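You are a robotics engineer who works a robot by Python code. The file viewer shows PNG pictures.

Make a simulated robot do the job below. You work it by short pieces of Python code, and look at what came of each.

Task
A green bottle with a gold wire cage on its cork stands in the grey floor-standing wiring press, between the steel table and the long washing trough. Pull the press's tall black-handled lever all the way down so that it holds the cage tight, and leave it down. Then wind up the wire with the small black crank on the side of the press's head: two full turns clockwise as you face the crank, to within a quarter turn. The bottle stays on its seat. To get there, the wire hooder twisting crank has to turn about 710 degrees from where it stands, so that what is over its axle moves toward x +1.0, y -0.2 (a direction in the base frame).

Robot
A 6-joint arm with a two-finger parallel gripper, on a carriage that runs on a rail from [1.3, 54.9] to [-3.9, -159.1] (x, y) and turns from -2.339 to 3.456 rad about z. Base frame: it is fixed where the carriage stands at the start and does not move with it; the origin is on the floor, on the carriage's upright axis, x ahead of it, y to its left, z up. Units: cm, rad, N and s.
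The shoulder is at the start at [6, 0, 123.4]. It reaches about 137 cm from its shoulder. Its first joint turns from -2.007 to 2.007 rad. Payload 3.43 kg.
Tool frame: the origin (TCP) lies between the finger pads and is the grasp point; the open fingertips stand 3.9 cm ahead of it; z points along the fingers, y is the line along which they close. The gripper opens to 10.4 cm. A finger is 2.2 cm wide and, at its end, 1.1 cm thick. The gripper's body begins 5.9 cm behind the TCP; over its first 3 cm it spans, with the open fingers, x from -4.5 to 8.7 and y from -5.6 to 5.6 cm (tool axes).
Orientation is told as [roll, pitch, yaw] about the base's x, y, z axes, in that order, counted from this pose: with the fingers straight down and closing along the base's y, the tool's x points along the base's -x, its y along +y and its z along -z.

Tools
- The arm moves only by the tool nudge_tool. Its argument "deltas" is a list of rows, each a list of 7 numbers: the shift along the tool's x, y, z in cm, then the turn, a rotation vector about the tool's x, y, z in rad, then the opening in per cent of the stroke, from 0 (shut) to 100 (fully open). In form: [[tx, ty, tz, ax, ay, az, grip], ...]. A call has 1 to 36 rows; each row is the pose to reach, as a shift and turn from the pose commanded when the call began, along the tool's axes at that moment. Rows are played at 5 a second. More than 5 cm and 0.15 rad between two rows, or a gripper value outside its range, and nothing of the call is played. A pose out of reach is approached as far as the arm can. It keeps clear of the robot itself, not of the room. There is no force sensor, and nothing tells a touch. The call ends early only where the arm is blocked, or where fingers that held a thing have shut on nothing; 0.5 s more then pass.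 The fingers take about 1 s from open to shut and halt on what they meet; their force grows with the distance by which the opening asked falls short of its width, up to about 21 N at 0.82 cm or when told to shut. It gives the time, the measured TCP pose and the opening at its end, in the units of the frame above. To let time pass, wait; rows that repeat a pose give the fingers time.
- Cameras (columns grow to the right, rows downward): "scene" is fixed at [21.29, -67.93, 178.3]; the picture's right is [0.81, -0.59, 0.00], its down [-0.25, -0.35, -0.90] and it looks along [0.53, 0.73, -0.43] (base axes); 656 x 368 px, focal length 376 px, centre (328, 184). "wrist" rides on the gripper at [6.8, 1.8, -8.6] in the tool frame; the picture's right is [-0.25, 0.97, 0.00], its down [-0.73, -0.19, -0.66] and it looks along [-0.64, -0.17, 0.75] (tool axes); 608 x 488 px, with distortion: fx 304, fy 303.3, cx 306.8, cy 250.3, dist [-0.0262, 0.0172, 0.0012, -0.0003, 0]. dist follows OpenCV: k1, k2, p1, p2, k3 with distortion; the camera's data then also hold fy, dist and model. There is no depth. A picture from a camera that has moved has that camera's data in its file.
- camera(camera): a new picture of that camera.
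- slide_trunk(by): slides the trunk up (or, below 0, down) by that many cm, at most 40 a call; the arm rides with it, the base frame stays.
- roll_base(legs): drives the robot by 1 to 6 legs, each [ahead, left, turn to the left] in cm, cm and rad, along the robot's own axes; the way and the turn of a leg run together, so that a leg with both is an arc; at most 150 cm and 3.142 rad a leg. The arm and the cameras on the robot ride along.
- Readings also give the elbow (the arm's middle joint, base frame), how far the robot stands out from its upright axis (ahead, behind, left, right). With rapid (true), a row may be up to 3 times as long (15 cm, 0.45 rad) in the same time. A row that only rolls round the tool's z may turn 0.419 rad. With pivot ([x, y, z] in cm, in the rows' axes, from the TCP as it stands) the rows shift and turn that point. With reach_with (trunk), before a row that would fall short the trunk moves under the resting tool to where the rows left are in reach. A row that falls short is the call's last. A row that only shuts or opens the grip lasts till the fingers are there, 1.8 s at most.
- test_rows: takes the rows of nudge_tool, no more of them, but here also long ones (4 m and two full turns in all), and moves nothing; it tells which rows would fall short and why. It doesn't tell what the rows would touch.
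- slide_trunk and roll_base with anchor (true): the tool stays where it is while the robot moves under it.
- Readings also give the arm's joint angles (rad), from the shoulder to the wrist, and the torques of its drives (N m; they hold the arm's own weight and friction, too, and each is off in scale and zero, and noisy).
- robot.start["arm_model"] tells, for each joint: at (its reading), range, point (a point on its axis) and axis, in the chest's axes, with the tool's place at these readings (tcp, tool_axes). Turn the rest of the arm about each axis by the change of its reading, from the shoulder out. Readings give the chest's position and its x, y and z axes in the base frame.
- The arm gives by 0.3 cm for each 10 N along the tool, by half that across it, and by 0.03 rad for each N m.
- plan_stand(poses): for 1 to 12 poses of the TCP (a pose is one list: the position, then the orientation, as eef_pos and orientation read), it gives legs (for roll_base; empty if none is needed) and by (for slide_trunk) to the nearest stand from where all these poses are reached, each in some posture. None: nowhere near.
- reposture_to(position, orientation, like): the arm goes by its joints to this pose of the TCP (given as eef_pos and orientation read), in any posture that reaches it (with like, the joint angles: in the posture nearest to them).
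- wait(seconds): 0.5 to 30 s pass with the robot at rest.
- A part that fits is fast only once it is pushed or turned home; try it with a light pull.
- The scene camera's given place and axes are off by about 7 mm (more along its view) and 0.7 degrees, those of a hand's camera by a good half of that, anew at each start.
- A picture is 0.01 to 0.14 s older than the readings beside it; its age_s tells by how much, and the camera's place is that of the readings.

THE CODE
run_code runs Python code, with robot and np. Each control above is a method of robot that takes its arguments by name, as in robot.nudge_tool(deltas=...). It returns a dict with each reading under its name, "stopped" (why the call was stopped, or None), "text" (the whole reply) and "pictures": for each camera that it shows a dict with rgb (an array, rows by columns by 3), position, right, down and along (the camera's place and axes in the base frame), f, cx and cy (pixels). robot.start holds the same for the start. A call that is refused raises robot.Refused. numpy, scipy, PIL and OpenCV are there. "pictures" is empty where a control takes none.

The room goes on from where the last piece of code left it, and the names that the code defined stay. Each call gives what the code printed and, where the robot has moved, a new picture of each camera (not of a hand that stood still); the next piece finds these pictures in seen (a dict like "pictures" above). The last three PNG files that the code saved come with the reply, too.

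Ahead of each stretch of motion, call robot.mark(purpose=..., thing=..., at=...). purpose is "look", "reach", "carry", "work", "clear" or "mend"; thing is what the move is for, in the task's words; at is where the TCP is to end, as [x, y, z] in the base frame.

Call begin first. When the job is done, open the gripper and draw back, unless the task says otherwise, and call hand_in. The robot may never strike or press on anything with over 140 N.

Request:
begin()

```text
The code runs in /workdir/runs/start0.
time_s: 0.0
eef_pos: [78.16, -22.18, 162.4]
orientation: [0.0, 0.001, 0.0]
width: 10.38
joint angles: [0.298, 0.37, 0.0, 1.349, 0.0, 1.422, -0.298]
joint torques: [1.48, -53.82, 0.02, -25.31, -0.29, -0.27, -0.31]
elbow: [33.99, -8.73, 186.04]
trunk travel left (down, up): [-84.9, 14.1]
robot x, y, heading: [0.15, 0.09, -0.002]
stands out: [83.6, 28.9, 78.2, 182.4]
chest position: [-0.01, 0.08, 123.45]
chest axes: [[1.0, 0.0, 0.0], [0.0, 1.0, 0.0], [0.0, 0.0, 1.0]]
at 0 s; pictures: scene, wrist
```

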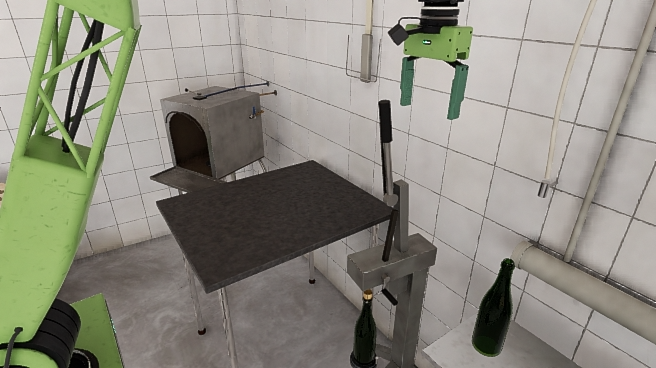

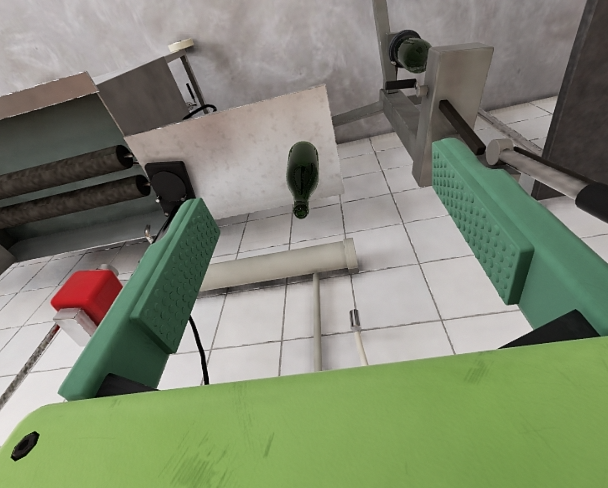

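```python
import json
from PIL import Image
s=robot.start
for k,v in s.items():
    if k!='pictures': print(k,':',v)
for c,p in s['pictures'].items():
    print(c,{k:v for k,v in p.items() if k!='rgb'})
sc=s['pictures']['scene']['rgb']; wr=s['pictures']['wrist']['rgb']
def crop(im,box,k,name):
    I=Image.fromarray(np.asarray(im).astype(np.uint8)).crop(box)
    I=I.resize((I.width*k,I.height*k),Image.BICUBIC); I.save(name)
crop(sc,(320,80,480,368),4,'a.png')
crop(wr,(360,0,608,240),4,'b.png')
```

```text
stopped : None
text : time_s: 0.0
eef_pos: [78.16, -22.18, 162.4]
orientation: [0.0, 0.001, 0.0]
width: 10.38
joint angles: [0.298, 0.37, 0.0, 1.349, 0.0, 1.422, -0.298]
joint torques: [1.48, -53.82, 0.02, -25.31, -0.29, -0.27, -0.31]
elbow: [33.99, -8.73, 186.04]
trunk travel left (down, up): [-84.9, 14.1]
robot x, y, heading: [0.15, 0.09, -0.002]
stands out: [83.6, 28.9, 78.2, 182.4]
chest position: [-0.01, 0.08, 123.45]
chest axes: [[1.0, 0.0, 0.0], [0.0, 1.0, 0.0], [0.0, 0.0, 1.0]]
time_s : 0.0
eef_pos : [78.16, -22.18, 162.4]
orientation : [0.0, 0.001, 0.0]
width : 10.38
joint angles : [0.298, 0.37, 0.0, 1.349, 0.0, 1.422, -0.298]
joint torques : [1.48, -53.82, 0.02, -25.31, -0.29, -0.27, -0.31]
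elbow : [33.99, -8.73, 186.04]
trunk travel left (down, up) : [-84.9, 14.1]
robot x, y, heading : [0.15, 0.09, -0.002]
stands out : [83.6, 28.9, 78.2, 182.4]
chest position : [-0.01, 0.08, 123.45]
chest axes : [[1.0, 0.0, 0.0], [0.0, 1.0, 0.0], [0.0, 0.0, 1.0]]
arm_model : {'at': [0.29828, 0.36984, 0.0, 1.34896, 0.0, 1.42297, -0.29828], 'range': [[-1.95477, 1.95477], [-0.31416, 2.70526], [0.0, 0.0], [0.03491, 2.56563], [-2.86234, 2.86234], [-2.00713, 2.00713], [-3.00197, 3.00197]], 'point': [[6.0, 0.0, -10.0], [6.0, 0.0, 0.0], [13.15, -2.2, 19.3], [33.98, -8.6, 62.66], [48.55, -13.08, 65.08], [78.12, -22.17, 60.46], [78.12, -22.17, 53.46]], 'axis': [[0.0, 0.0, -1.0], [0.2938, 0.9559, 0.0], [0.0, 0.0, 0.0], [0.2938, 0.9559, 0.0], [0.9454, -0.2906, -0.1475], [0.2938, 0.9559, -0.0001], [-0.0001, 0.0, -1.0]], 'slides': [False, False, False, False, False, False, False], 'tcp': [78.12, -22.17, 39.01], 'tool_axes': [[-1.0, -0.0001, 0.0001], [-0.0001, 1.0, 0.0], [-0.0001, 0.0, -1.0]]}
scene {'position': array([ 21.29, -67.93, 178.3 ]), 'right': array([ 0.8061, -0.5918,  0.    ]), 'down': array([-0.2544, -0.3465, -0.9029]), 'along': array([ 0.5343,  0.7278, -0.4299]), 'f': 375.7, 'cx': 328.0, 'cy': 184.0, 'age_s': 0.128}
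wrist {'position': array([ 71.36, -20.22, 171.12]), 'right': array([ 0.2536,  0.9673, -0.0019]), 'down': array([ 0.7294, -0.1899,  0.6572]), 'along': array([ 0.6353, -0.168 , -0.7537]), 'f': 304.0, 'cx': 306.8, 'cy': 250.3, 'fy': 303.3, 'dist': array([-0.0262,  0.0172,  0.0012, -0.0003,  0.    ]), 'model': 'radial', 'age_s': 0.128}
at 0 s; pictures: a.png, b.png
```

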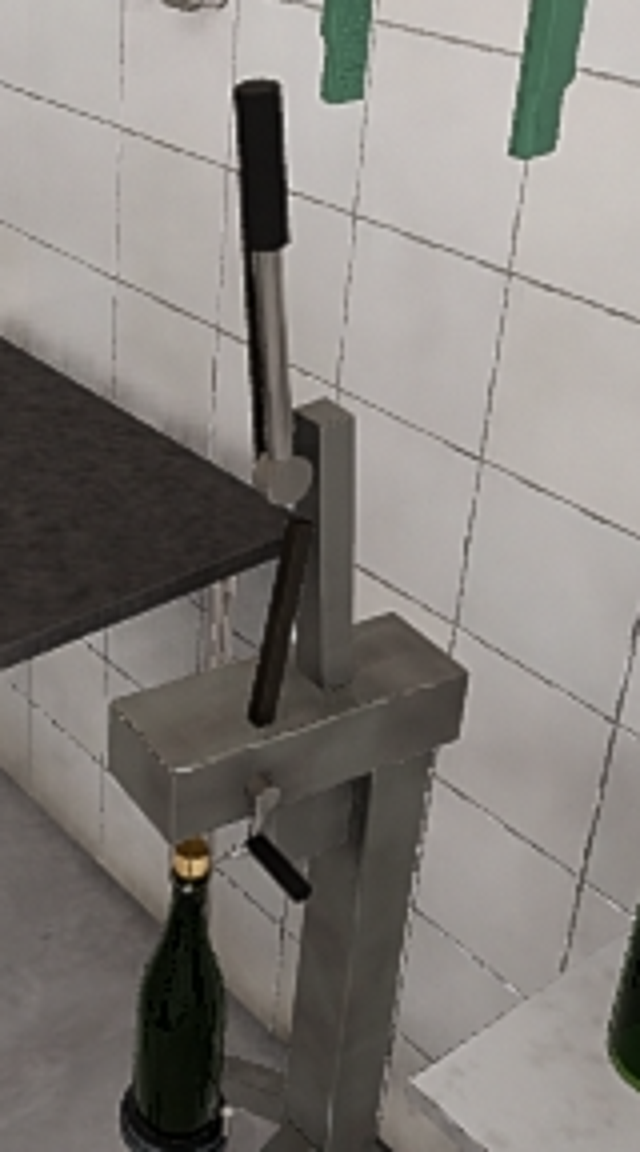

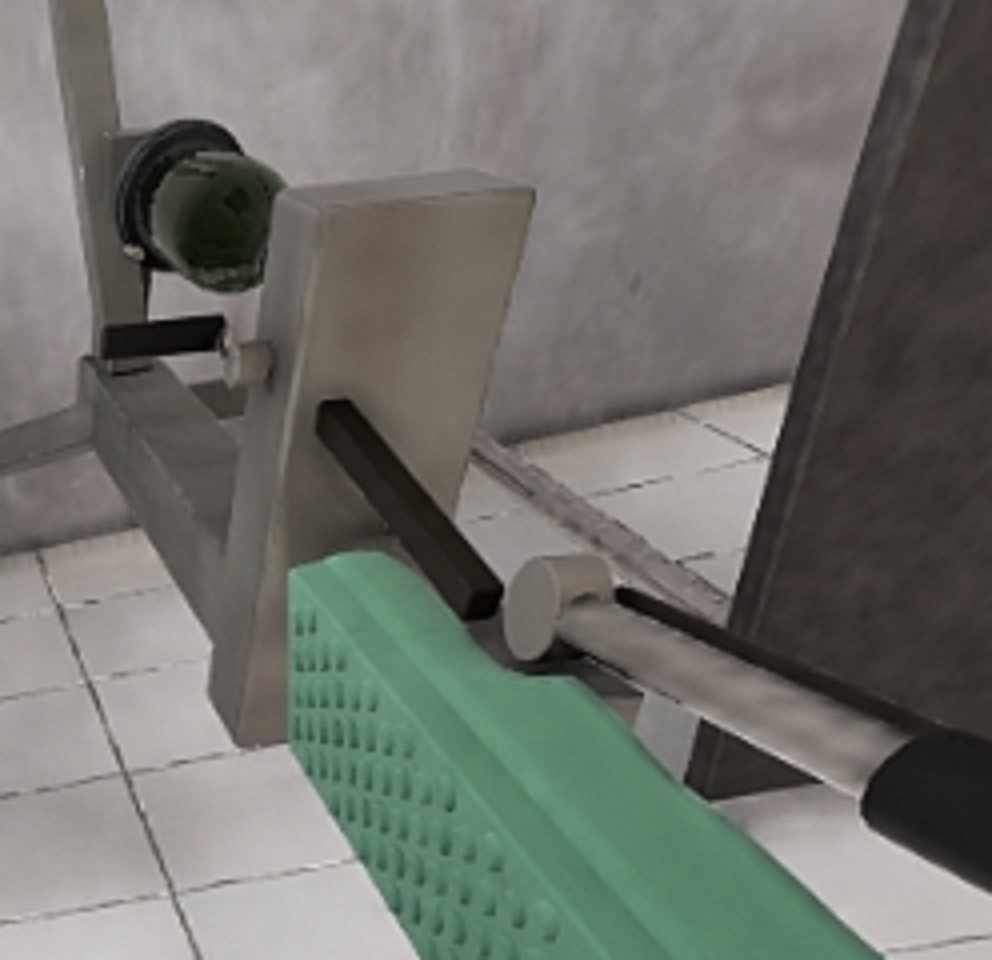

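```python
import cv2
from scipy.spatial.transform import Rotation as Rot
def ray(p,uv):
    if 'dist' in p:
        K=np.array([[p['f'],0,p['cx']],[0,p['fy'],p['cy']],[0,0,1]])
        x,y=cv2.undistortPoints(np.array([[uv]],float),K,np.array(p['dist']))[0,0]
    else:
        x,y=(uv[0]-p['cx'])/p['f'],(uv[1]-p['cy'])/p['f']
    d=np.array(p['right'])*x+np.array(p['down'])*y+np.array(p['along'])
    return np.array(p['position'],float),d/np.linalg.norm(d)
def tri(*obs):
    A=np.zeros((3,3));b=np.zeros(3);rs=[ray(p,uv) for p,uv in obs]
    for o,d in rs:
        M=np.eye(3)-np.outer(d,d);A+=M;b+=M@o
    X=np.linalg.solve(A,b)
    return X,[float(np.linalg.norm(np.cross(X-o,d))) for o,d in rs]
def proj(p,X):
    v=np.array(X,float)-p['position'];x,y,z=v@p['right'],v@p['down'],v@p['along']
    x/=z;y/=z
    if 'dist' in p:
        k1,k2,p1,p2,k3=p['dist'];r2=x*x+y*y;g=1+k1*r2+k2*r2*r2
        x,y=x*g+2*p1*x*y+p2*(r2+2*x*x),y*g+p1*(r2+2*y*y)+2*p2*x*y
        return np.array([p['f']*x+p['cx'],p['fy']*y+p['cy']])
    return np.array([p['f']*x+p['cx'],p['f']*y+p['cy']])
np.set_printoptions(precision=3,suppress=True,linewidth=150)
S0=s['pictures']['scene'];W0=s['pictures']['wrist']
def A(u,v):return (320+u/4-.5,80+v/4-.5)
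def B(u,v):return (360+u/4-.5,v/4-.5)
F={'hub':(A(287,482),B(530,610)),'head_fn':(A(173,770),B(322,208)),'head_ff':(A(110,705),B(535,190)),'head_bn':(A(466,675),B(243,745)),
'crtip':(A(303,892),B(105,343)),'crbase':(A(252,842),B(222,333)),'hbot':(A(267,245),B(890,780)),'crhub':(A(267,797),B(232,362)),'linkbot':(A(262,720),B(333,415)),'linktop':(A(298,522),B(485,600)),'head_fn_low':(A(175,845),B(278,193))}
P={}
for k,(a,b) in F.items():
    P[k],e=tri((S0,a),(W0,b));print(k,P[k],np.round(e,2))
print(proj(S0,[78.16,-22.18+5.7,162.4-3.9]),proj(S0,[78.16,-22.18-5.7,162.4-3.9]))
crop(sc,(340,230,450,330),9,'a.png')
crop(sc,(360,90,430,230),7,'b.png')
```

```text
hub [ 98.438   3.824 123.5  ] [0.03 0.03]
head_fn [ 86.559   2.267 102.153] [0.09 0.09]
head_ff [ 88.479  12.444 101.525] [0.16 0.16]
head_bn [116.498  -1.954 101.097] [0.26 0.26]
crtip [92.361 -7.006 93.383] [0.03 0.03]
crbase [93.508 -0.248 93.058] [0.1 0.1]
hbot [ 93.87    3.144 143.976] [0.12 0.12]
crhub [93.699 -1.17  98.286] [0. 0.]
linkbot [ 96.535   2.858 102.247] [0.11 0.11]
linktop [ 99.826   3.767 119.503] [0.1 0.1]
head_fn_low [87.137  2.446 94.175] [0.07 0.07]
[403.761 113.047] [450.248 126.205]
at 0 s; pictures: a.png, b.png
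```

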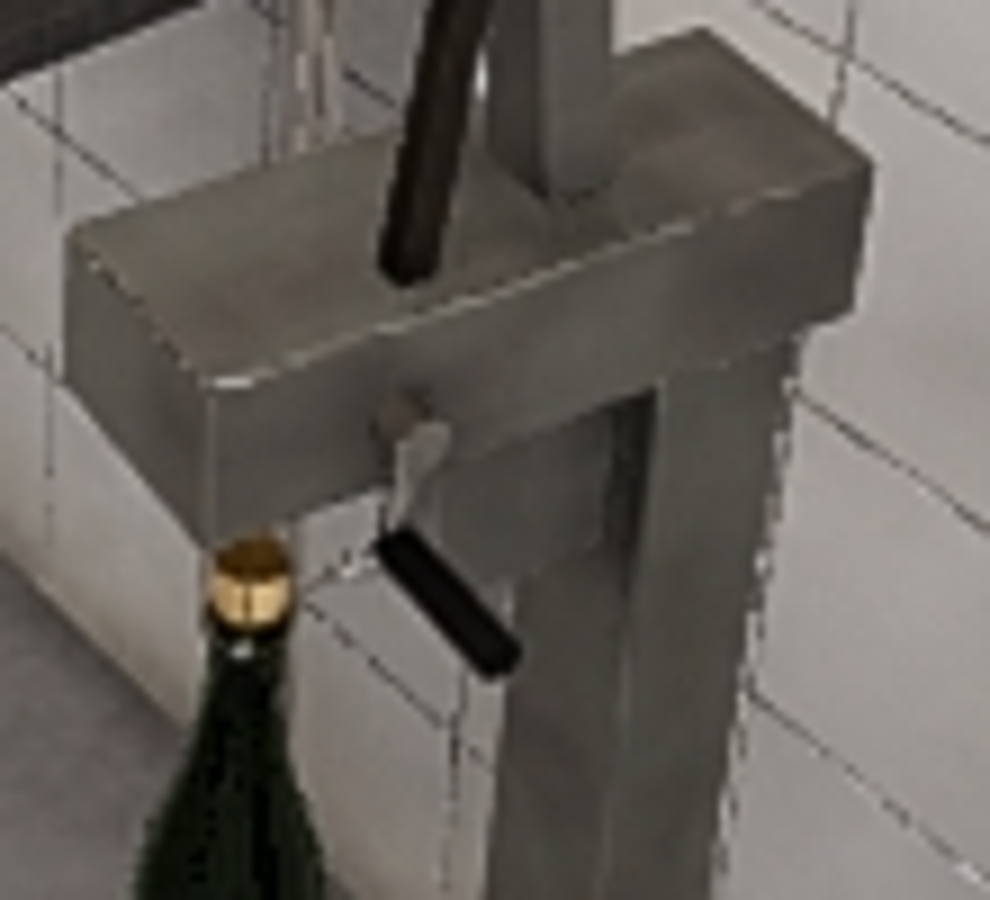

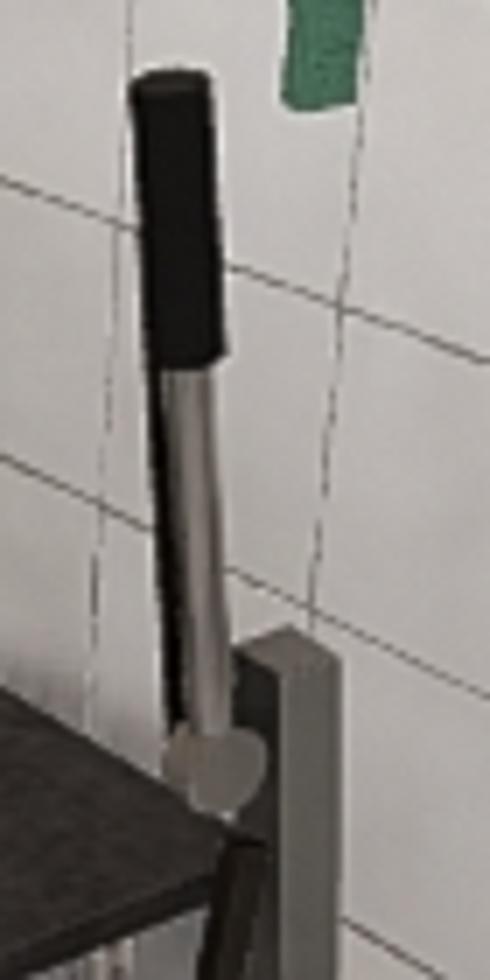

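```python
for k,(a,b) in {'b2top':((508.5,262),(301,211)),'shelfcorner':((422.5,350),(326,84)),'tablecorner':((397.5,211),(531,196)),'pipeend':((520,252),(352,254)),'hoseend':((543,196),(353,311))}.items():
    X,e=tri((S0,a),(W0,b));print(k,X,np.round(e,2))
def onplane(p,uv,n,d0):
    o,d=ray(p,uv);n=np.array(n,float);t=(d0-o@n)/(d@n);return o+t*d
n=np.array([0.18,0.984,0]);
for uv in [(384.2,101.5),(386.8,140.5),(389.5,194)]:
    print(onplane(S0,uv,n,n@P['hub']+1.5))
crop(sc,(380,0,490,130),8,'a.png')
crop(sc,(0,0,656,368),2,'b.png')
crop(wr,(0,0,608,488),2,'c.png')
```

```text
b2top [106.326 -31.033 117.288] [0.61 0.61]
shelfcorner [ 90.382 -20.511  86.337] [0.27 0.27]
tablecorner [129.749  29.102  97.504] [0.2 0.2]
pipeend [132.605 -22.789 104.575] [0.37 0.37]
hoseend [132.058 -24.947 126.012] [0.87 0.87]
[ 94.764   6.021 154.355]
[ 96.514   5.701 142.825]
[ 98.927   5.259 124.861]
at 0 s; pictures: a.png, b.png, c.png
```

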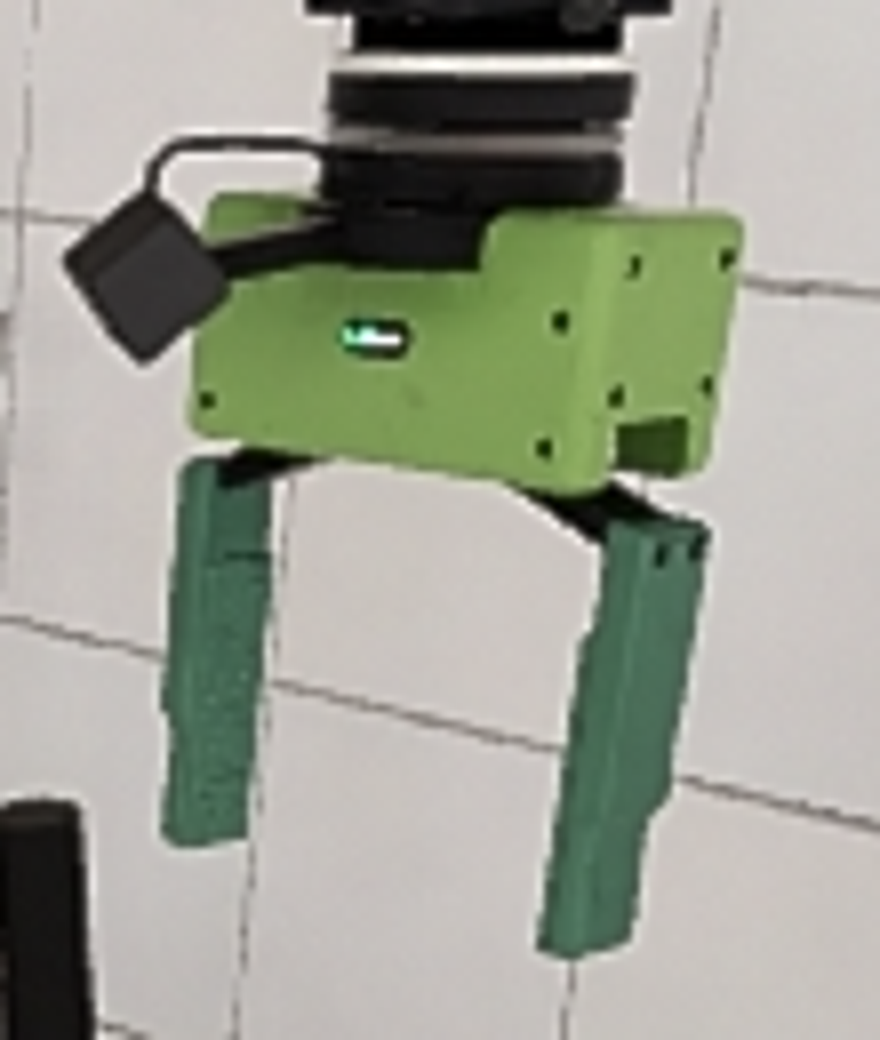

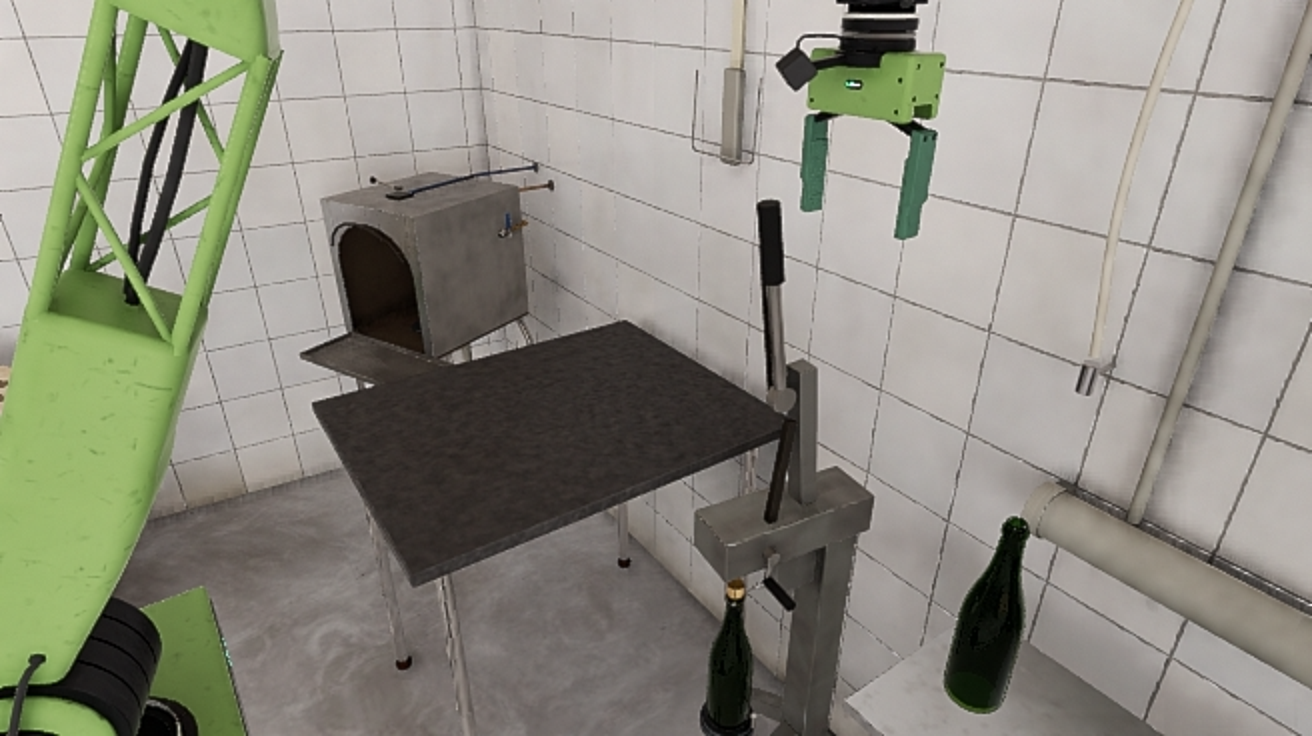

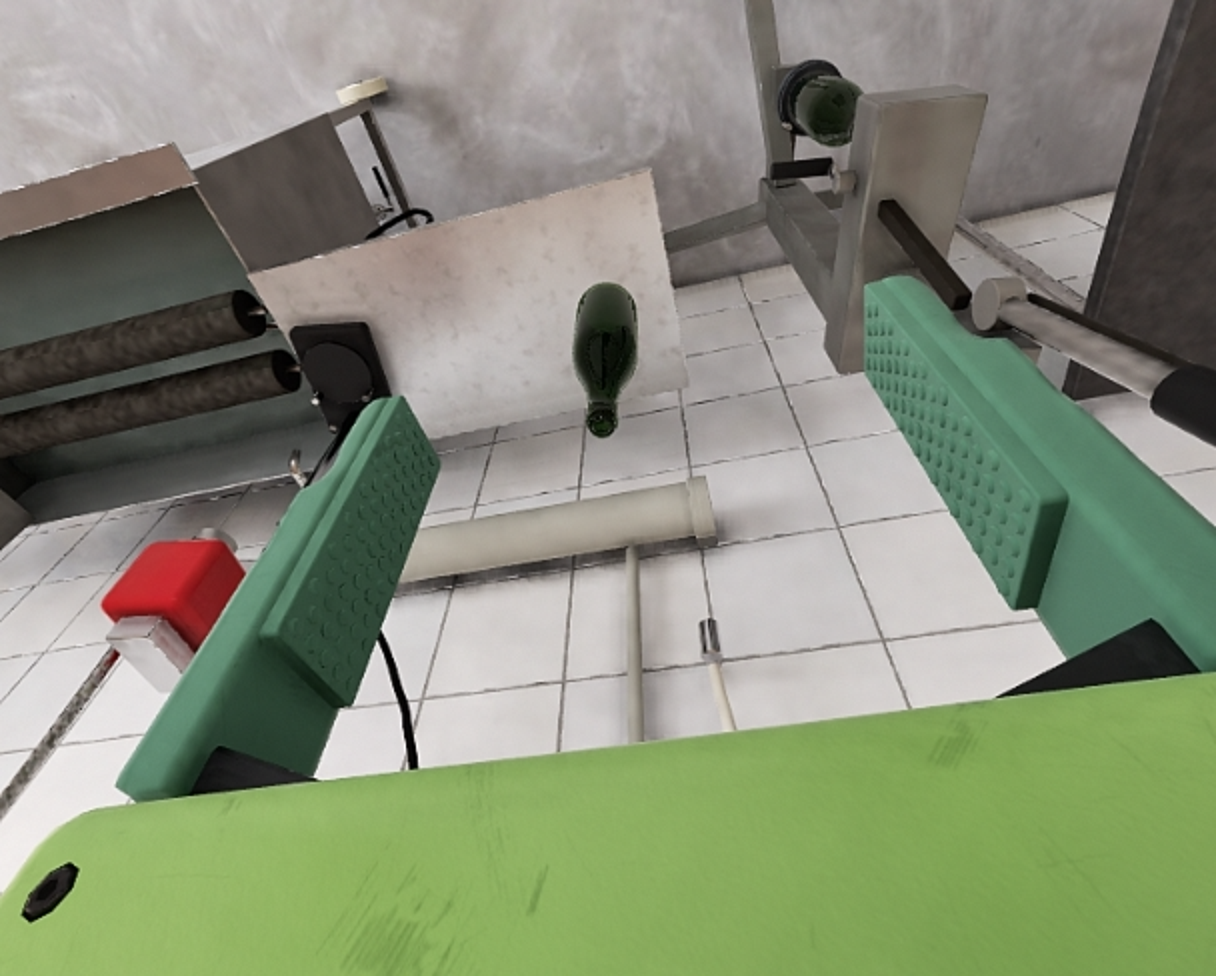

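```python
R0=np.diag([-1.,1,-1])
def Rof(o): return Rot.from_euler('xyz',o).as_matrix()@R0
def oof(R): return Rot.from_matrix(R@R0.T).as_euler('xyz')
am=s['arm_model']
def fk(q,chest=np.array([0,0.08,123.45])):
    R=np.eye(3);t=np.zeros(3);pts=[]
    for i in range(7):
        a=np.array(am['axis'][i]);p=np.array(am['point'][i]);pts.append(R@p+t+chest)
        if np.linalg.norm(a)<.5: continue
        Ri=Rot.from_rotvec(a/np.linalg.norm(a)*(q[i]-am['at'][i])).as_matrix()
        t=t+R@(p-Ri@p);R=R@Ri
    return R@np.array(am['tcp'])+t+chest,R@np.array(am['tool_axes']).T,pts
from scipy.optimize import least_squares
def ik(p,R,q0,chest=np.array([0,0.08,123.45])):
    def f(q):
        a,b,_=fk(q,chest);return np.r_[a-p,30*Rot.from_matrix(b@R.T).as_rotvec(),q[2]]
    r=least_squares(f,q0);return r.x,r.cost
cmd={'p':np.array(s['eef_pos']),'R':Rof(s['orientation'])}
def rows_of(poses):
    return [list(map(float,np.r_[cmd['R'].T@(p-cmd['p']),Rot.from_matrix(cmd['R'].T@R).as_rotvec(),g])) for p,R,g in poses]
# fingers in tool frame
Rs=Rof(s['orientation']);ps=np.array(s['eef_pos'])
for uv,y in [((432,143),5.19),((432.5,186),5.19),((523,251),5.19),((506,304),5.19),((220,231),-5.19),((205,203),-5.19),((174,352),-5.19),((138,321),-5.19)]:
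    X=onplane(W0,uv,Rs[:,1],Rs[:,1]@ps+y);print(uv,Rs.T@(X-ps))
print('cam in scene',proj(S0,W0['position']))
psi=-0.16
def axes(psi): return np.array([np.cos(psi),np.sin(psi),0]),np.array([-np.sin(psi),np.cos(psi),0]),np.array([0,0,1.])
ex,ey,ez=axes(psi)
H=np.array([98.9,5.3,123.5])
def lever_pose(th,r=25.5,a=np.radians(35)):
    L=np.cos(th)*ez-np.sin(th)*ex;T=-np.sin(th)*ez-np.cos(th)*ex
    z=np.cos(a)*ey-np.sin(a)*L;y=T
    return H+r*L,np.c_[np.cross(y,z),y,z]
pg,Rg=lever_pose(np.radians(8))
pre=pg-12*Rg[:,2]
q=np.array(s['joint angles'])
rv=Rot.from_matrix(Rg@cmd['R'].T).as_rotvec();print(rv,pre)
def wcam(p,R):
    c=dict(W0);M=R@Rs.T
    c['position']=p+M@(W0['position']-ps)
    for k in('right','down','along'):c[k]=M@W0[k]
    return c
for t in np.linspace(0,1,11):
    p=ps+(pre-ps)*t;R=Rot.from_rotvec(rv*t).as_matrix()@Rs
    q,c=ik(p,R,q);cam=wcam(p,R);print(round(t,1),q,[np.round(proj(cam,X)) for X in (P['hub'],P['crhub'],[94.7,6,154.4])])
for th in range(8,130,15):
    p,R=lever_pose(np.radians(th));q,c=ik(p,R,q);print(th,p,q,round(c,3))
```

```text
(432, 143) [1.647 5.19  1.887]
(432.5, 186) [-0.077  5.19   1.795]
(523, 251) [ 1.78   5.19  -4.091]
(506, 304) [-0.081  5.19  -4.011]
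(220, 231) [-1.735 -5.19   4.42 ]
(205, 203) [ 0.069 -5.19   4.492]
(174, 352) [-1.576 -5.19  -2.934]
(138, 321) [ 0.494 -5.19  -3.034]
cam in scene [398.567  51.401]
[ 0.572 -0.888  1.357] [ 92.885  -3.686 155.568]
0.0 [ 0.299  0.371 -0.     1.348 -0.     1.423 -0.299] [array([492., 152.]), array([418.,  90.]), array([724., 265.])]
0.1 [ 0.294  0.365  0.     1.376  0.087  1.34  -0.447] [array([446., 145.]), array([381.,  73.]), array([619., 266.])]
0.2 [ 0.291  0.363 -0.     1.401  0.185  1.268 -0.609] [array([406., 132.]), array([347.,  49.]), array([549., 263.])]
0.3 [ 0.289  0.367  0.     1.423  0.293  1.212 -0.784] [array([370., 114.]), array([316.,  17.]), array([496., 258.])]
0.4 [ 0.287  0.376 -0.     1.439  0.409  1.174 -0.969] [array([338.,  91.]), array([286., -27.]), array([453., 251.])]
0.5 [ 0.285  0.391 -0.     1.45   0.528  1.156 -1.161] [array([308.,  62.]), array([257., -88.]), array([417., 243.])]
0.6 [ 0.282  0.413 -0.     1.453  0.645  1.161 -1.354] [array([281.,  23.]), array([ 225., -185.]), array([387., 235.])]
0.7 [ 0.277  0.44   0.     1.449  0.754  1.186 -1.542] [array([255., -29.]), array([ 184., -375.]), array([363., 227.])]
0.8 [ 0.27   0.474  0.     1.435  0.851  1.23  -1.72 ] [array([ 232., -102.]), array([  85., -994.]), array([343., 219.])]
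0.9 [ 0.26   0.512 -0.     1.411  0.933  1.29  -1.886] [array([ 211., -218.]), array([ -501., -5646.]), array([329., 213.])]
1.0 [ 0.248  0.555 -0.     1.376  1.     1.362 -2.037] [array([ 188., -465.]), array([ -10073., -141793.]), array([321., 210.])]
8 [ 95.396   5.865 148.752] [ 0.132  0.597 -0.     1.45   1.06   1.212 -2.083] 0.0
23 [ 89.064   6.887 146.973] [ 0.129  0.49  -0.     1.724  1.246  1.028 -2.515] 0.0
38 [ 83.401   7.801 143.594] [ 0.125  0.434 -0.     1.968  1.542  0.938 -3.046] 0.0
53 [ 78.795   8.545 138.846] [ 0.121  0.443  0.     2.176  1.876  0.996 -3.628] 0.0
68 [ 75.559   9.067 133.052] [ 0.117  0.53  -0.     2.336  2.119  1.201 -4.152] 0.0
83 [ 73.913   9.332 126.608] [ 0.116  0.685  0.     2.424  2.221  1.481 -4.586] 0.0
98 [ 73.971   9.323 119.951] [ 0.116  0.87  -0.     2.421  2.207  1.74  -4.947] 0.0
113 [ 75.727   9.04  113.536] [ 0.118  1.036 -0.     2.328  2.131  1.92  -5.24 ] 0.0
128 [ 79.062   8.501 107.801] [ 0.121  1.167 -0.     2.165  2.042  2.025 -5.463] 0.0
at 0 s; pictures: none, as the robot has not moved
```

```python
def lever_pose(th,r=26,a=np.radians(38)):
    L=np.cos(th)*ez-np.sin(th)*ex;T=-np.sin(th)*ez-np.cos(th)*ex
    z=np.cos(a)*ey-np.sin(a)*L;y=-T
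    return H+r*L,np.c_[np.cross(y,z),y,z]
pg,Rg=lever_pose(np.radians(8))
pre=pg-13*Rg[:,2]
q=np.array(s['joint angles'])
rv=Rot.from_matrix(Rg@cmd['R'].T).as_rotvec();print(rv,pre)
for t in np.linspace(0,1,11):
    p=ps+(pre-ps)*t;R=Rot.from_rotvec(rv*t).as_matrix()@Rs
    q,c=ik(p,R,q);cam=wcam(p,R);print(round(t,1),q,[np.round(proj(cam,X)) for X in (P['hub'],P['crhub'],[94.7,6,154.4])])
for th in range(8,130,15):
    p,R=lever_pose(np.radians(th));q,c=ik(p,R,q);print(th,p,q,round(c,3))
C=np.array([92.7,-5,98.3])
_,Rc=lever_pose(np.radians(80))
for ph in range(0,360,90):
    p=C+5.2*(-np.cos(np.radians(ph))*ez-np.sin(np.radians(ph))*ex);q,c=ik(p,Rc,q);print(ph,p,q,round(c,3),fk(q)[2][5],fk(q)[2][3])
```

```text
[ 0.864  0.545 -1.534] [ 92.596  -4.059 157.173]
0.0 [ 0.299  0.371 -0.     1.348 -0.     1.423 -0.299] [array([492., 152.]), array([418.,  90.]), array([724., 265.])]
0.1 [ 0.291  0.409  0.     1.298  0.073  1.507 -0.145] [array([477., 136.]), array([393.,  93.]), array([749., 201.])]
0.2 [ 0.287  0.444 -0.     1.258  0.156  1.572  0.011] [array([457., 126.]), array([370., 102.]), array([752., 132.])]
0.3 [ 0.284  0.474 -0.     1.227  0.247  1.618  0.17 ] [array([435., 122.]), array([349., 116.]), array([727.,  66.])]
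0.4 [ 0.282  0.499 -0.     1.21   0.345  1.642  0.329] [array([412., 124.]), array([331., 134.]), array([677.,  12.])]
0.5 [ 0.28   0.519 -0.     1.205  0.446  1.643  0.485] [array([391., 132.]), array([317., 155.]), array([609., -23.])]
0.6 [ 0.277  0.533 -0.     1.214  0.548  1.623  0.637] [array([372., 145.]), array([308., 180.]), array([533., -37.])]
0.7 [ 0.273  0.541 -0.     1.234  0.65   1.582  0.78 ] [array([356., 162.]), array([304., 205.]), array([458., -32.])]
0.8 [0.267 0.544 0.    1.265 0.749 1.523 0.914] [array([346., 183.]), array([305., 232.]), array([390., -11.])]
0.9 [0.258 0.544 0.    1.304 0.847 1.448 1.038] [array([340., 206.]), array([311., 259.]), array([333.,  23.])]
1.0 [ 0.245  0.54  -0.     1.349  0.945  1.361  1.152] [array([341., 230.]), array([323., 285.]), array([286.,  65.])]
8 [ 95.328   5.876 149.247] [0.124 0.587 0.    1.437 1.005 1.193 1.101] 0.0
23 [ 88.871   6.919 147.433] [ 0.12   0.474 -0.     1.722  1.202  0.986  0.669] 0.0
38 [ 83.097   7.85  143.988] [0.114 0.413 0.    1.975 1.533 0.88  0.116] 0.0
53 [ 78.401   8.608 139.147] [ 0.109  0.422  0.     2.192  1.914  0.943 -0.499] 0.0
68 [ 75.101   9.141 133.24 ] [ 0.104  0.513  0.     2.36   2.183  1.175 -1.037] 0.0
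83 [ 73.423   9.411 126.669] [ 0.101  0.679 -0.     2.453  2.288  1.489 -1.467] 0.0
98 [ 73.482   9.402 119.881] [ 0.102  0.875 -0.     2.449  2.267  1.776 -1.821] 0.0
113 [ 75.273   9.113 113.341] [ 0.104  1.049  0.     2.351  2.181  1.97  -2.111] 0.0
128 [ 78.673   8.564 107.493] [ 0.109  1.183 -0.     2.18   2.083  2.077 -2.331] 0.0
0 [92.7 -5.  93.1] [ 0.27   1.246  0.     1.845  2.111  1.438 -1.389] 0.0 [ 77.167 -19.614  95.394] [ 70.448 -17.757 141.098]
90 [87.566 -4.172 98.3  ] [ 0.278  1.161 -0.     2.005  2.11   1.476 -1.453] 0.0 [ 72.033 -18.785 100.594] [ 68.631 -17.817 146.691]
180 [ 92.7  -5.  103.5] [ 0.27   1.096  0.     1.92   2.102  1.4   -1.324] 0.0 [ 77.167 -19.614 105.794] [ 67.198 -16.858 150.854]
270 [97.834 -5.828 98.3  ] [ 0.263  1.188  0.     1.763  2.098  1.366 -1.268] 0.0 [ 82.3   -20.442 100.594] [ 69.497 -17.001 144.885]
at 0 s; pictures: none, as the robot has not moved
```

```python
log=[]
def play(poses,**kw):
    r=robot.nudge_tool(deltas=rows_of(poses),**kw)
    if r['stopped'] is None:
        cmd['p'],cmd['R']=np.array(poses[-1][0],float),poses[-1][1]
    else:
        cmd['p'],cmd['R']=np.array(r['eef_pos']),Rof(r['orientation'])
    log.append(r)
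    print('stopped',r['stopped'],'| pos',r['eef_pos'],'err',np.array(r['eef_pos'])-poses[-1][0],Rot.from_matrix(Rof(r['orientation'])@poses[-1][1].T).as_rotvec(),'w',r['width'],'\n q',r['joint angles'],'tq',r['joint torques'])
    return r
def smooth(t): return t*t*(3-2*t)
def line(p1,R1,g1,n,g0=None,ease=True):
    p0,Ra=cmd['p'],cmd['R'];rv=Rot.from_matrix(R1@Ra.T).as_rotvec();g0=g1 if g0 is None else g0
    out=[]
    for t in np.linspace(0,1,n+1)[1:]:
        u=smooth(t) if ease else t
        out.append((p0+(p1-p0)*u,Rot.from_rotvec(rv*u).as_matrix()@Ra,g0+(g1-g0)*u))
    return out
path=line(pre,Rg,100,20)
print(robot.test_rows(deltas=rows_of(path))['text'])
robot.mark(purpose='reach',thing="press's black-handled lever",at=list(map(float,pg)))
r1=play(path);print(r1['text'],list(r1['pictures']))
```

```text
every row is in reach
stopped None | pos [92.51, -3.91, 157.23] err [-0.086  0.149  0.057] [-0.004 -0.002 -0.003] w 10.38 
 q [0.243, 0.539, 0.0, 1.349, 0.942, 1.356, 1.154] tq [1.27, -67.03, -0.31, -24.66, 0.77, 0.04, -0.32]
time_s: 4.5
eef_pos: [92.51, -3.91, 157.23]
orientation: [0.228, 0.891, -1.555]
width: 10.38
joint angles: [0.243, 0.539, 0.0, 1.349, 0.942, 1.356, 1.154]
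joint torques: [1.27, -67.03, -0.31, -24.66, 0.77, 0.04, -0.32]
elbow: [44.23, -9.26, 180.2]
joints allow a turn about the tool's z of: [1.745, -4.014]
trunk travel left (down, up): [-84.9, 14.1]
robot x, y, heading: [0.15, 0.09, -0.002]
stands out: [99.6, 28.9, 78.2, 182.4]
chest position: [0.0, 0.08, 123.45]
chest axes: [[1.0, 0.0, -0.0001], [0.0, 1.0, 0.0], [0.0001, 0.0, 1.0]] []
at 4 s; pictures: scene, wrist
```

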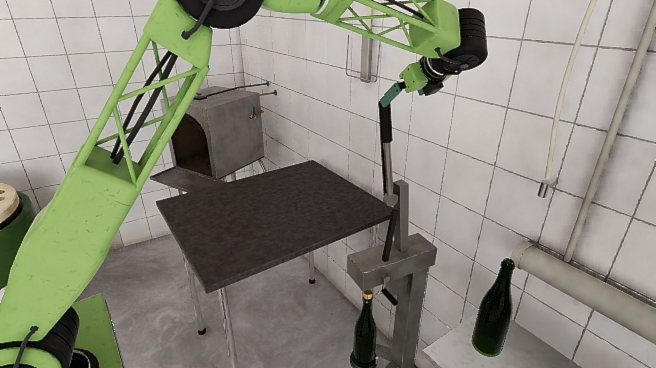

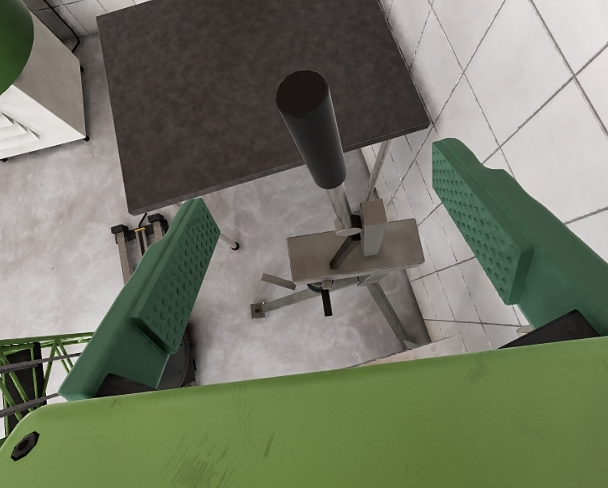

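```python
S1,W1=seen['scene'],seen['wrist']
print({k:v for k,v in W1.items() if k!='rgb'})
crop(W1['rgb'],(270,180,440,330),7,'a.png')
crop(W1['rgb'],(250,55,400,205),7,'b.png')
crop(S1['rgb'],(360,0,500,150),7,'c.png')
```

```text
{'position': array([ 92.54,  -6.41, 167.99]), 'right': array([ 0.948, -0.312, -0.062]), 'down': array([-0.318, -0.928, -0.194]), 'along': array([ 0.003,  0.203, -0.979]), 'f': 304.0, 'cx': 306.8, 'cy': 250.3, 'fy': 303.3, 'dist': array([-0.026,  0.017,  0.001, -0.   ,  0.   ]), 'model': 'radial', 'age_s': 0.121}
at 4 s; pictures: a.png, b.png, c.png
```

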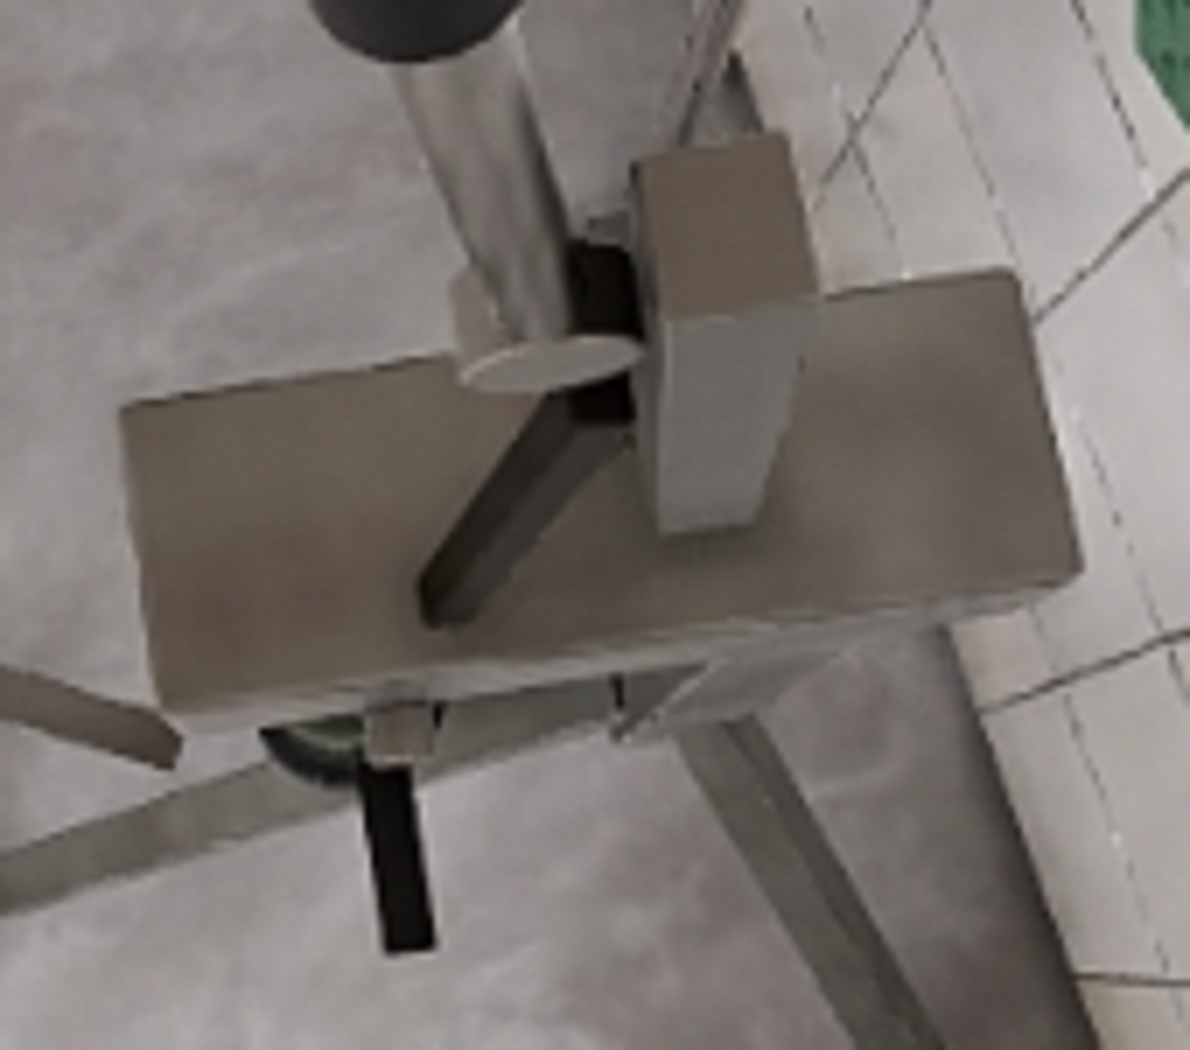

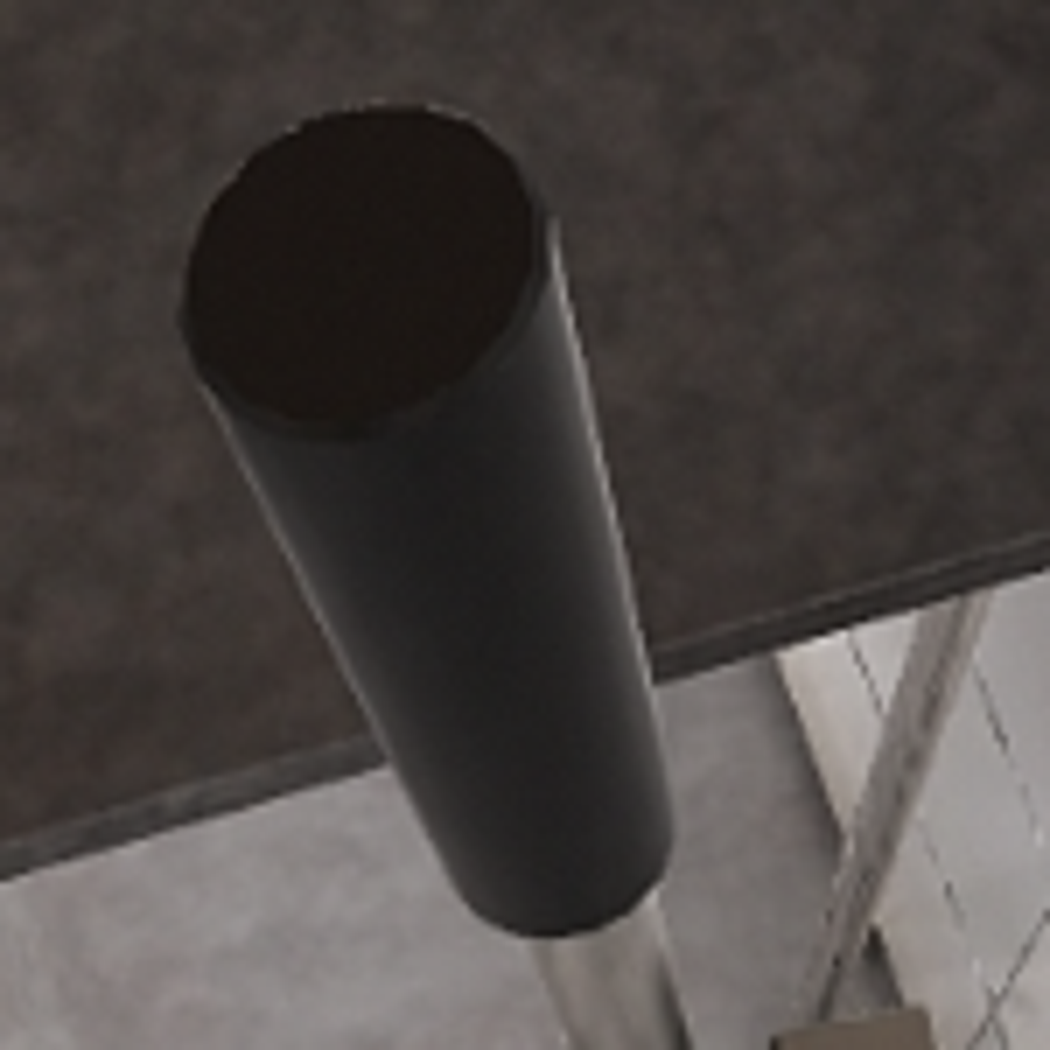

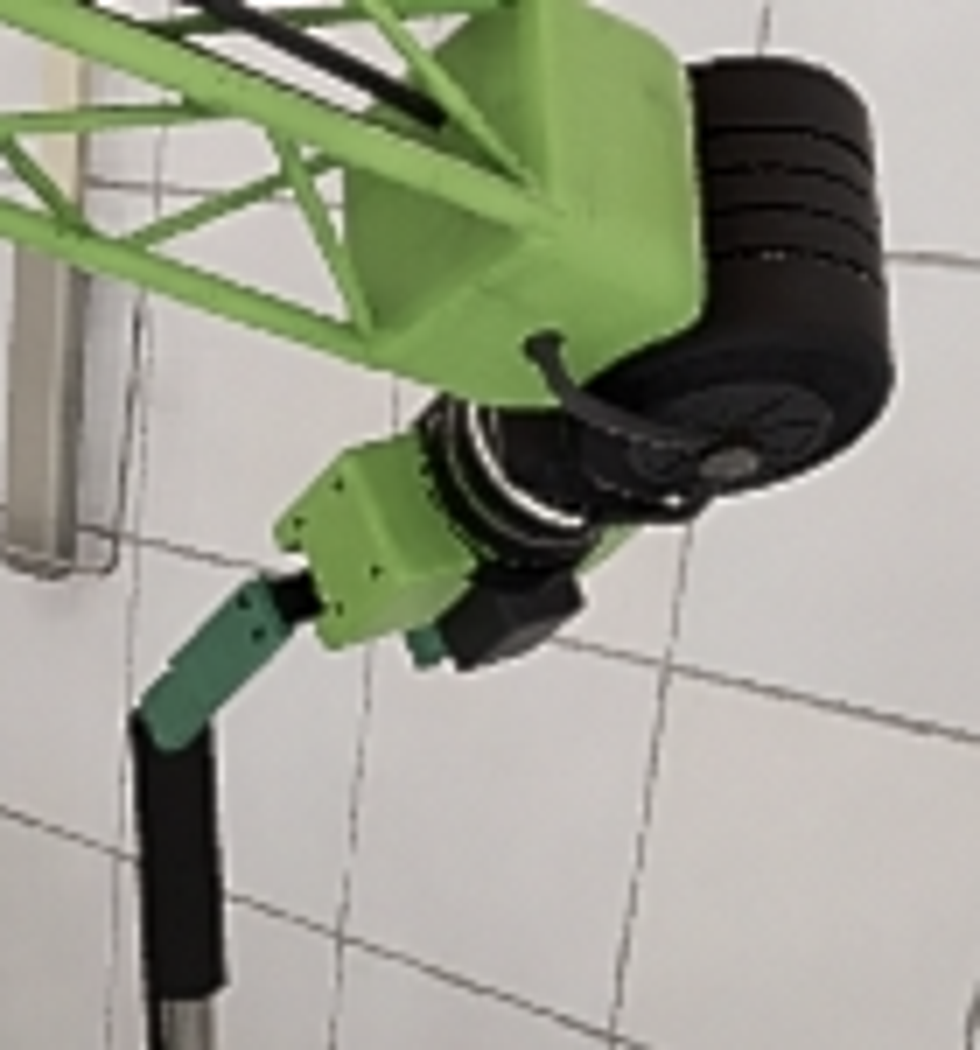

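```python
def cr(x0,y0,k): return lambda u,v:(x0+u/k-.5,y0+v/k-.5)
a1=cr(270,180,7);b1=cr(250,55,7);s7=cr(360,90,7);s9=cr(340,230,9);s8=cr(380,0,8);s1c=cr(360,0,7);w2=cr(0,0,2)
views={'S':S0,'W0':W0,'W1':W1}
obs={
'head_ff':{'S':s9(68,235),'W0':B(535,190),'W1':a1(120,408)},
'head_fn':{'S':s9(213,385),'W0':B(322,208),'W1':a1(163,712)},
'head_bn':{'S':s9(874,163),'W0':B(243,745),'W1':a1(1082,568)},
'head_bf':{'S':s9(703,30),'W1':a1(1015,267)},
'hub':{'S':s7(226,770),'W0':B(530,610),'W1':a1(550,363)},
'post_ff':{'S':s7(232,652),'W1':a1(637,160)},
'post_bf':{'S':s7(292,627),'W1':a1(787,132)},
'post_bn':{'S':s7(341,659),'W1':a1(818,297)},
'post_fn':{'S':s7(281,685),'W1':a1(665,322)},
'crtip':{'S':s9(503,662),'W0':B(108,343),'W1':a1(411,950)},
'crhub':{'S':s9(425,445),'W0':B(232,364),'W1':a1(404,760)},
'htop':{'S':s7(171,82),'W1':b1(362,267)},
'tab_nf':{'S':w2(413,577),'W1':(130,209)},
'tab_nb':{'W0':B(706,797),'W1':(430,122)},
'b2top':{'S':w2(1016,522),'W0':w2(601,423)},
'shelf':{'S':w2(845,700),'W0':w2(651,169)},
}
p1,R1=np.array(r1['eef_pos']),Rof(r1['orientation'])
known=[('S',ps+Rs@[0,5.75,3.9],s8(205,838),1.),('S',ps+Rs@[0,-5.75,3.9],s8(585,945),1.),('S',p1+R1@[0,-5.75,3.9],s1c(157,733),1.),('S',p1+R1@[0,5.75,3.9],s1c(418,652),1.5),
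('W0',ps+Rs@[0,5.19,3.8],(432.3,165),4.),('W0',ps+Rs@[0,-5.19,3.8],(212.5,217),4.)]
def corr(p,d,wrist):
    c=dict(p);M=np.c_[p['right'],p['down'],p['along']]
    M2=M@Rot.from_rotvec(d[3:]).as_matrix()
    c['position']=p['position']+M@d[:3];c['right'],c['down'],c['along']=M2.T
    return c
def ba(extra=None):
    names=list(obs);X0=np.array([tri(*[(views[v],uv) for v,uv in obs[k].items()])[0] for k in names])
    def un(x): return {v:corr(p,x[6:12] if v[0]=='W' else x[:6],v[0]=='W') for v,p in views.items()},dict(zip(names,x[12:].reshape(-1,3)))
    def f(x):
        cams,Q=un(x);r=[x[:3]/[.5,.5,.9],x[3:6]/.009,x[6:9]/.3,x[9:12]/.005]
        for k in names:
            for v,uv in obs[k].items(): r.append((proj(cams[v],Q[k])-uv)/.6)
        for v,X,uv,sg in known: r.append((proj(cams[v],X)-uv)/sg)
        for grp in (['head_ff','head_fn','head_bn','head_bf'],['post_ff','post_bf','post_bn','post_fn'],['tab_nf','tab_nb']):
            z=np.array([Q[k][2] for k in grp]);r.append((z-z.mean())/.1)
        r.append([(Q['head_ff']-Q['head_fn'])@(Q['head_bn']-Q['head_fn'])/30/.1])
        if extra: r.append(extra(Q))
        return np.concatenate(r)
    r=least_squares(f,np.r_[np.zeros(12),X0.ravel()],loss='soft_l1',f_scale=2)
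    cams,Q=un(r.x);sd=np.sqrt(np.diag(np.linalg.inv(r.jac.T@r.jac)))
    print('cost',r.cost,'scene',r.x[:6],'wrist',r.x[6:12])
    for i,k in enumerate(names): print(k,Q[k],sd[12+3*i:15+3*i].round(2),{v:np.round(proj(cams[v],Q[k])-uv,1).tolist() for v,uv in obs[k].items()})
    print([np.round(proj(cams[v],X)-uv,1).tolist() for v,X,uv,sg in known])
    return r.x[:12],cams,Q
dx,cams,Q=ba()
d=Q['head_bn']-Q['head_fn']+Q['head_bf']-Q['head_ff'];psi=np.arctan2(d[1],d[0]);print(psi)
ex,ey,ez=axes(psi);E=np.c_[ex,ey,ez]
for k in Q: print(k,E.T@(Q[k]-Q['head_fn']))
```

```text
cost 18.626468154225037 scene [-0.155  0.491  0.242 -0.014 -0.001  0.002] wrist [-0.253 -0.021 -0.189  0.005 -0.006 -0.005]
head_ff [88.533 12.981 98.548] [0.13 0.33 0.62] {'S': [0.3, -0.1], 'W0': [0.3, -0.2], 'W1': [-0.1, 0.4]}
head_fn [86.827  2.742 98.57 ] [0.12 0.26 0.62] {'S': [0.1, 0.8], 'W0': [0.6, 0.7], 'W1': [-0.3, 0.1]}
head_bn [116.852  -2.134  98.571] [0.29 0.19 0.63] {'S': [-0.2, -0.2], 'W0': [-0.8, -0.2], 'W1': [0.1, -0.3]}
head_bf [118.586   8.031  98.565] [0.31 0.28 0.63] {'S': [0.2, 0.0], 'W1': [-0.1, -0.1]}
hub [ 99.517   4.735 120.437] [0.15 0.21 0.43] {'S': [0.3, 0.2], 'W0': [0.4, -0.1], 'W1': [0.1, 0.2]}
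post_ff [102.051   7.356 124.914] [0.16 0.22 0.4 ] {'S': [0.2, -0.6], 'W1': [-0.1, 0.1]}
post_bf [105.272   6.894 124.99 ] [0.18 0.22 0.4 ] {'S': [-0.2, 0.7], 'W1': [0.1, -0.1]}
post_bn [104.584   3.263 124.99 ] [0.18 0.19 0.4 ] {'S': [-0.3, 0.7], 'W1': [0.2, -0.0]}
post_fn [101.389   3.777 124.909] [0.16 0.2  0.4 ] {'S': [-0.1, -0.7], 'W1': [-0.0, 0.1]}
crtip [92.271 -7.102 90.413] [0.17 0.22 0.71] {'S': [0.0, -0.2], 'W0': [-0.2, -0.4], 'W1': [0.4, -0.1]}
crhub [93.999 -1.011 95.059] [0.16 0.24 0.67] {'S': [0.2, 0.1], 'W0': [0.3, -0.1], 'W1': [0.1, 0.2]}
htop [ 94.968   6.538 152.201] [0.14 0.24 0.25] {'S': [0.1, 0.1], 'W1': [-0.0, -0.0]}
tab_nf [46.699 39.481 87.388] [0.41 0.69 0.78] {'S': [-0.4, -0.3], 'W1': [0.3, 0.2]}
tab_nb [137.871  36.274  87.39 ] [0.54 0.57 0.79] {'W0': [-0.9, 0.5], 'W1': [-0.9, -0.7]}
b2top [105.749 -31.611 116.248] [0.34 0.14 0.51] {'S': [-0.2, 0.1], 'W0': [-0.1, 0.1]}
shelf [ 89.642 -21.311  84.642] [0.25 0.22 0.81] {'S': [0.3, -0.0], 'W0': [0.1, -0.2]}
[[-0.1, 0.5], [-0.2, 0.1], [-0.1, -0.8], [-0.9, -0.4], [-7.5, 0.6], [-1.7, -3.2]]
-0.16213301088295123
head_ff [ 0.031 10.381 -0.022]
head_fn [0. 0. 0.]
head_bn [30.418  0.034  0.001]
head_bf [30.489 10.346 -0.005]
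hub [12.202  4.015 21.867]
post_ff [14.279  7.011 26.344]
post_bf [17.532  7.075 26.42 ]
post_bn [17.439  3.381 26.42 ]
post_fn [14.204  3.373 26.339]
crtip [ 6.961 -8.836 -8.157]
crhub [ 7.684 -2.546 -3.511]
htop [ 7.421  5.061 53.631]
tab_nf [-45.533  29.78  -11.182]
tab_nb [ 44.962  41.332 -11.18 ]
b2top [ 24.219 -30.848  17.678]
shelf [  6.66  -23.283 -13.928]
at 4 s; pictures: none, as the robot has not moved
```

```python
O=Q['head_fn'].copy()
H=O+E@[12.2,5.15,21.87]
th0=np.radians(8.56);RL=27.
pg,Rg=lever_pose(th0,RL)
robot.mark(purpose='reach',thing="press's black-handled lever",at=list(map(float,pg)))
path=line(pg,Rg,55,8,g0=100)+[(pg,Rg,0)]
r2=play(path)
```

```text
stopped None | pos [95.69, 6.5, 147.16] err [-0.043 -0.004  0.021] [ 0.002 -0.006  0.004] w 3.4 
 q [0.115, 0.599, 0.0, 1.463, 1.026, 1.159, 1.058] tq [0.83, -68.9, -0.29, -24.22, 0.48, 0.05, -0.16]
at 7 s; pictures: scene, wrist
```

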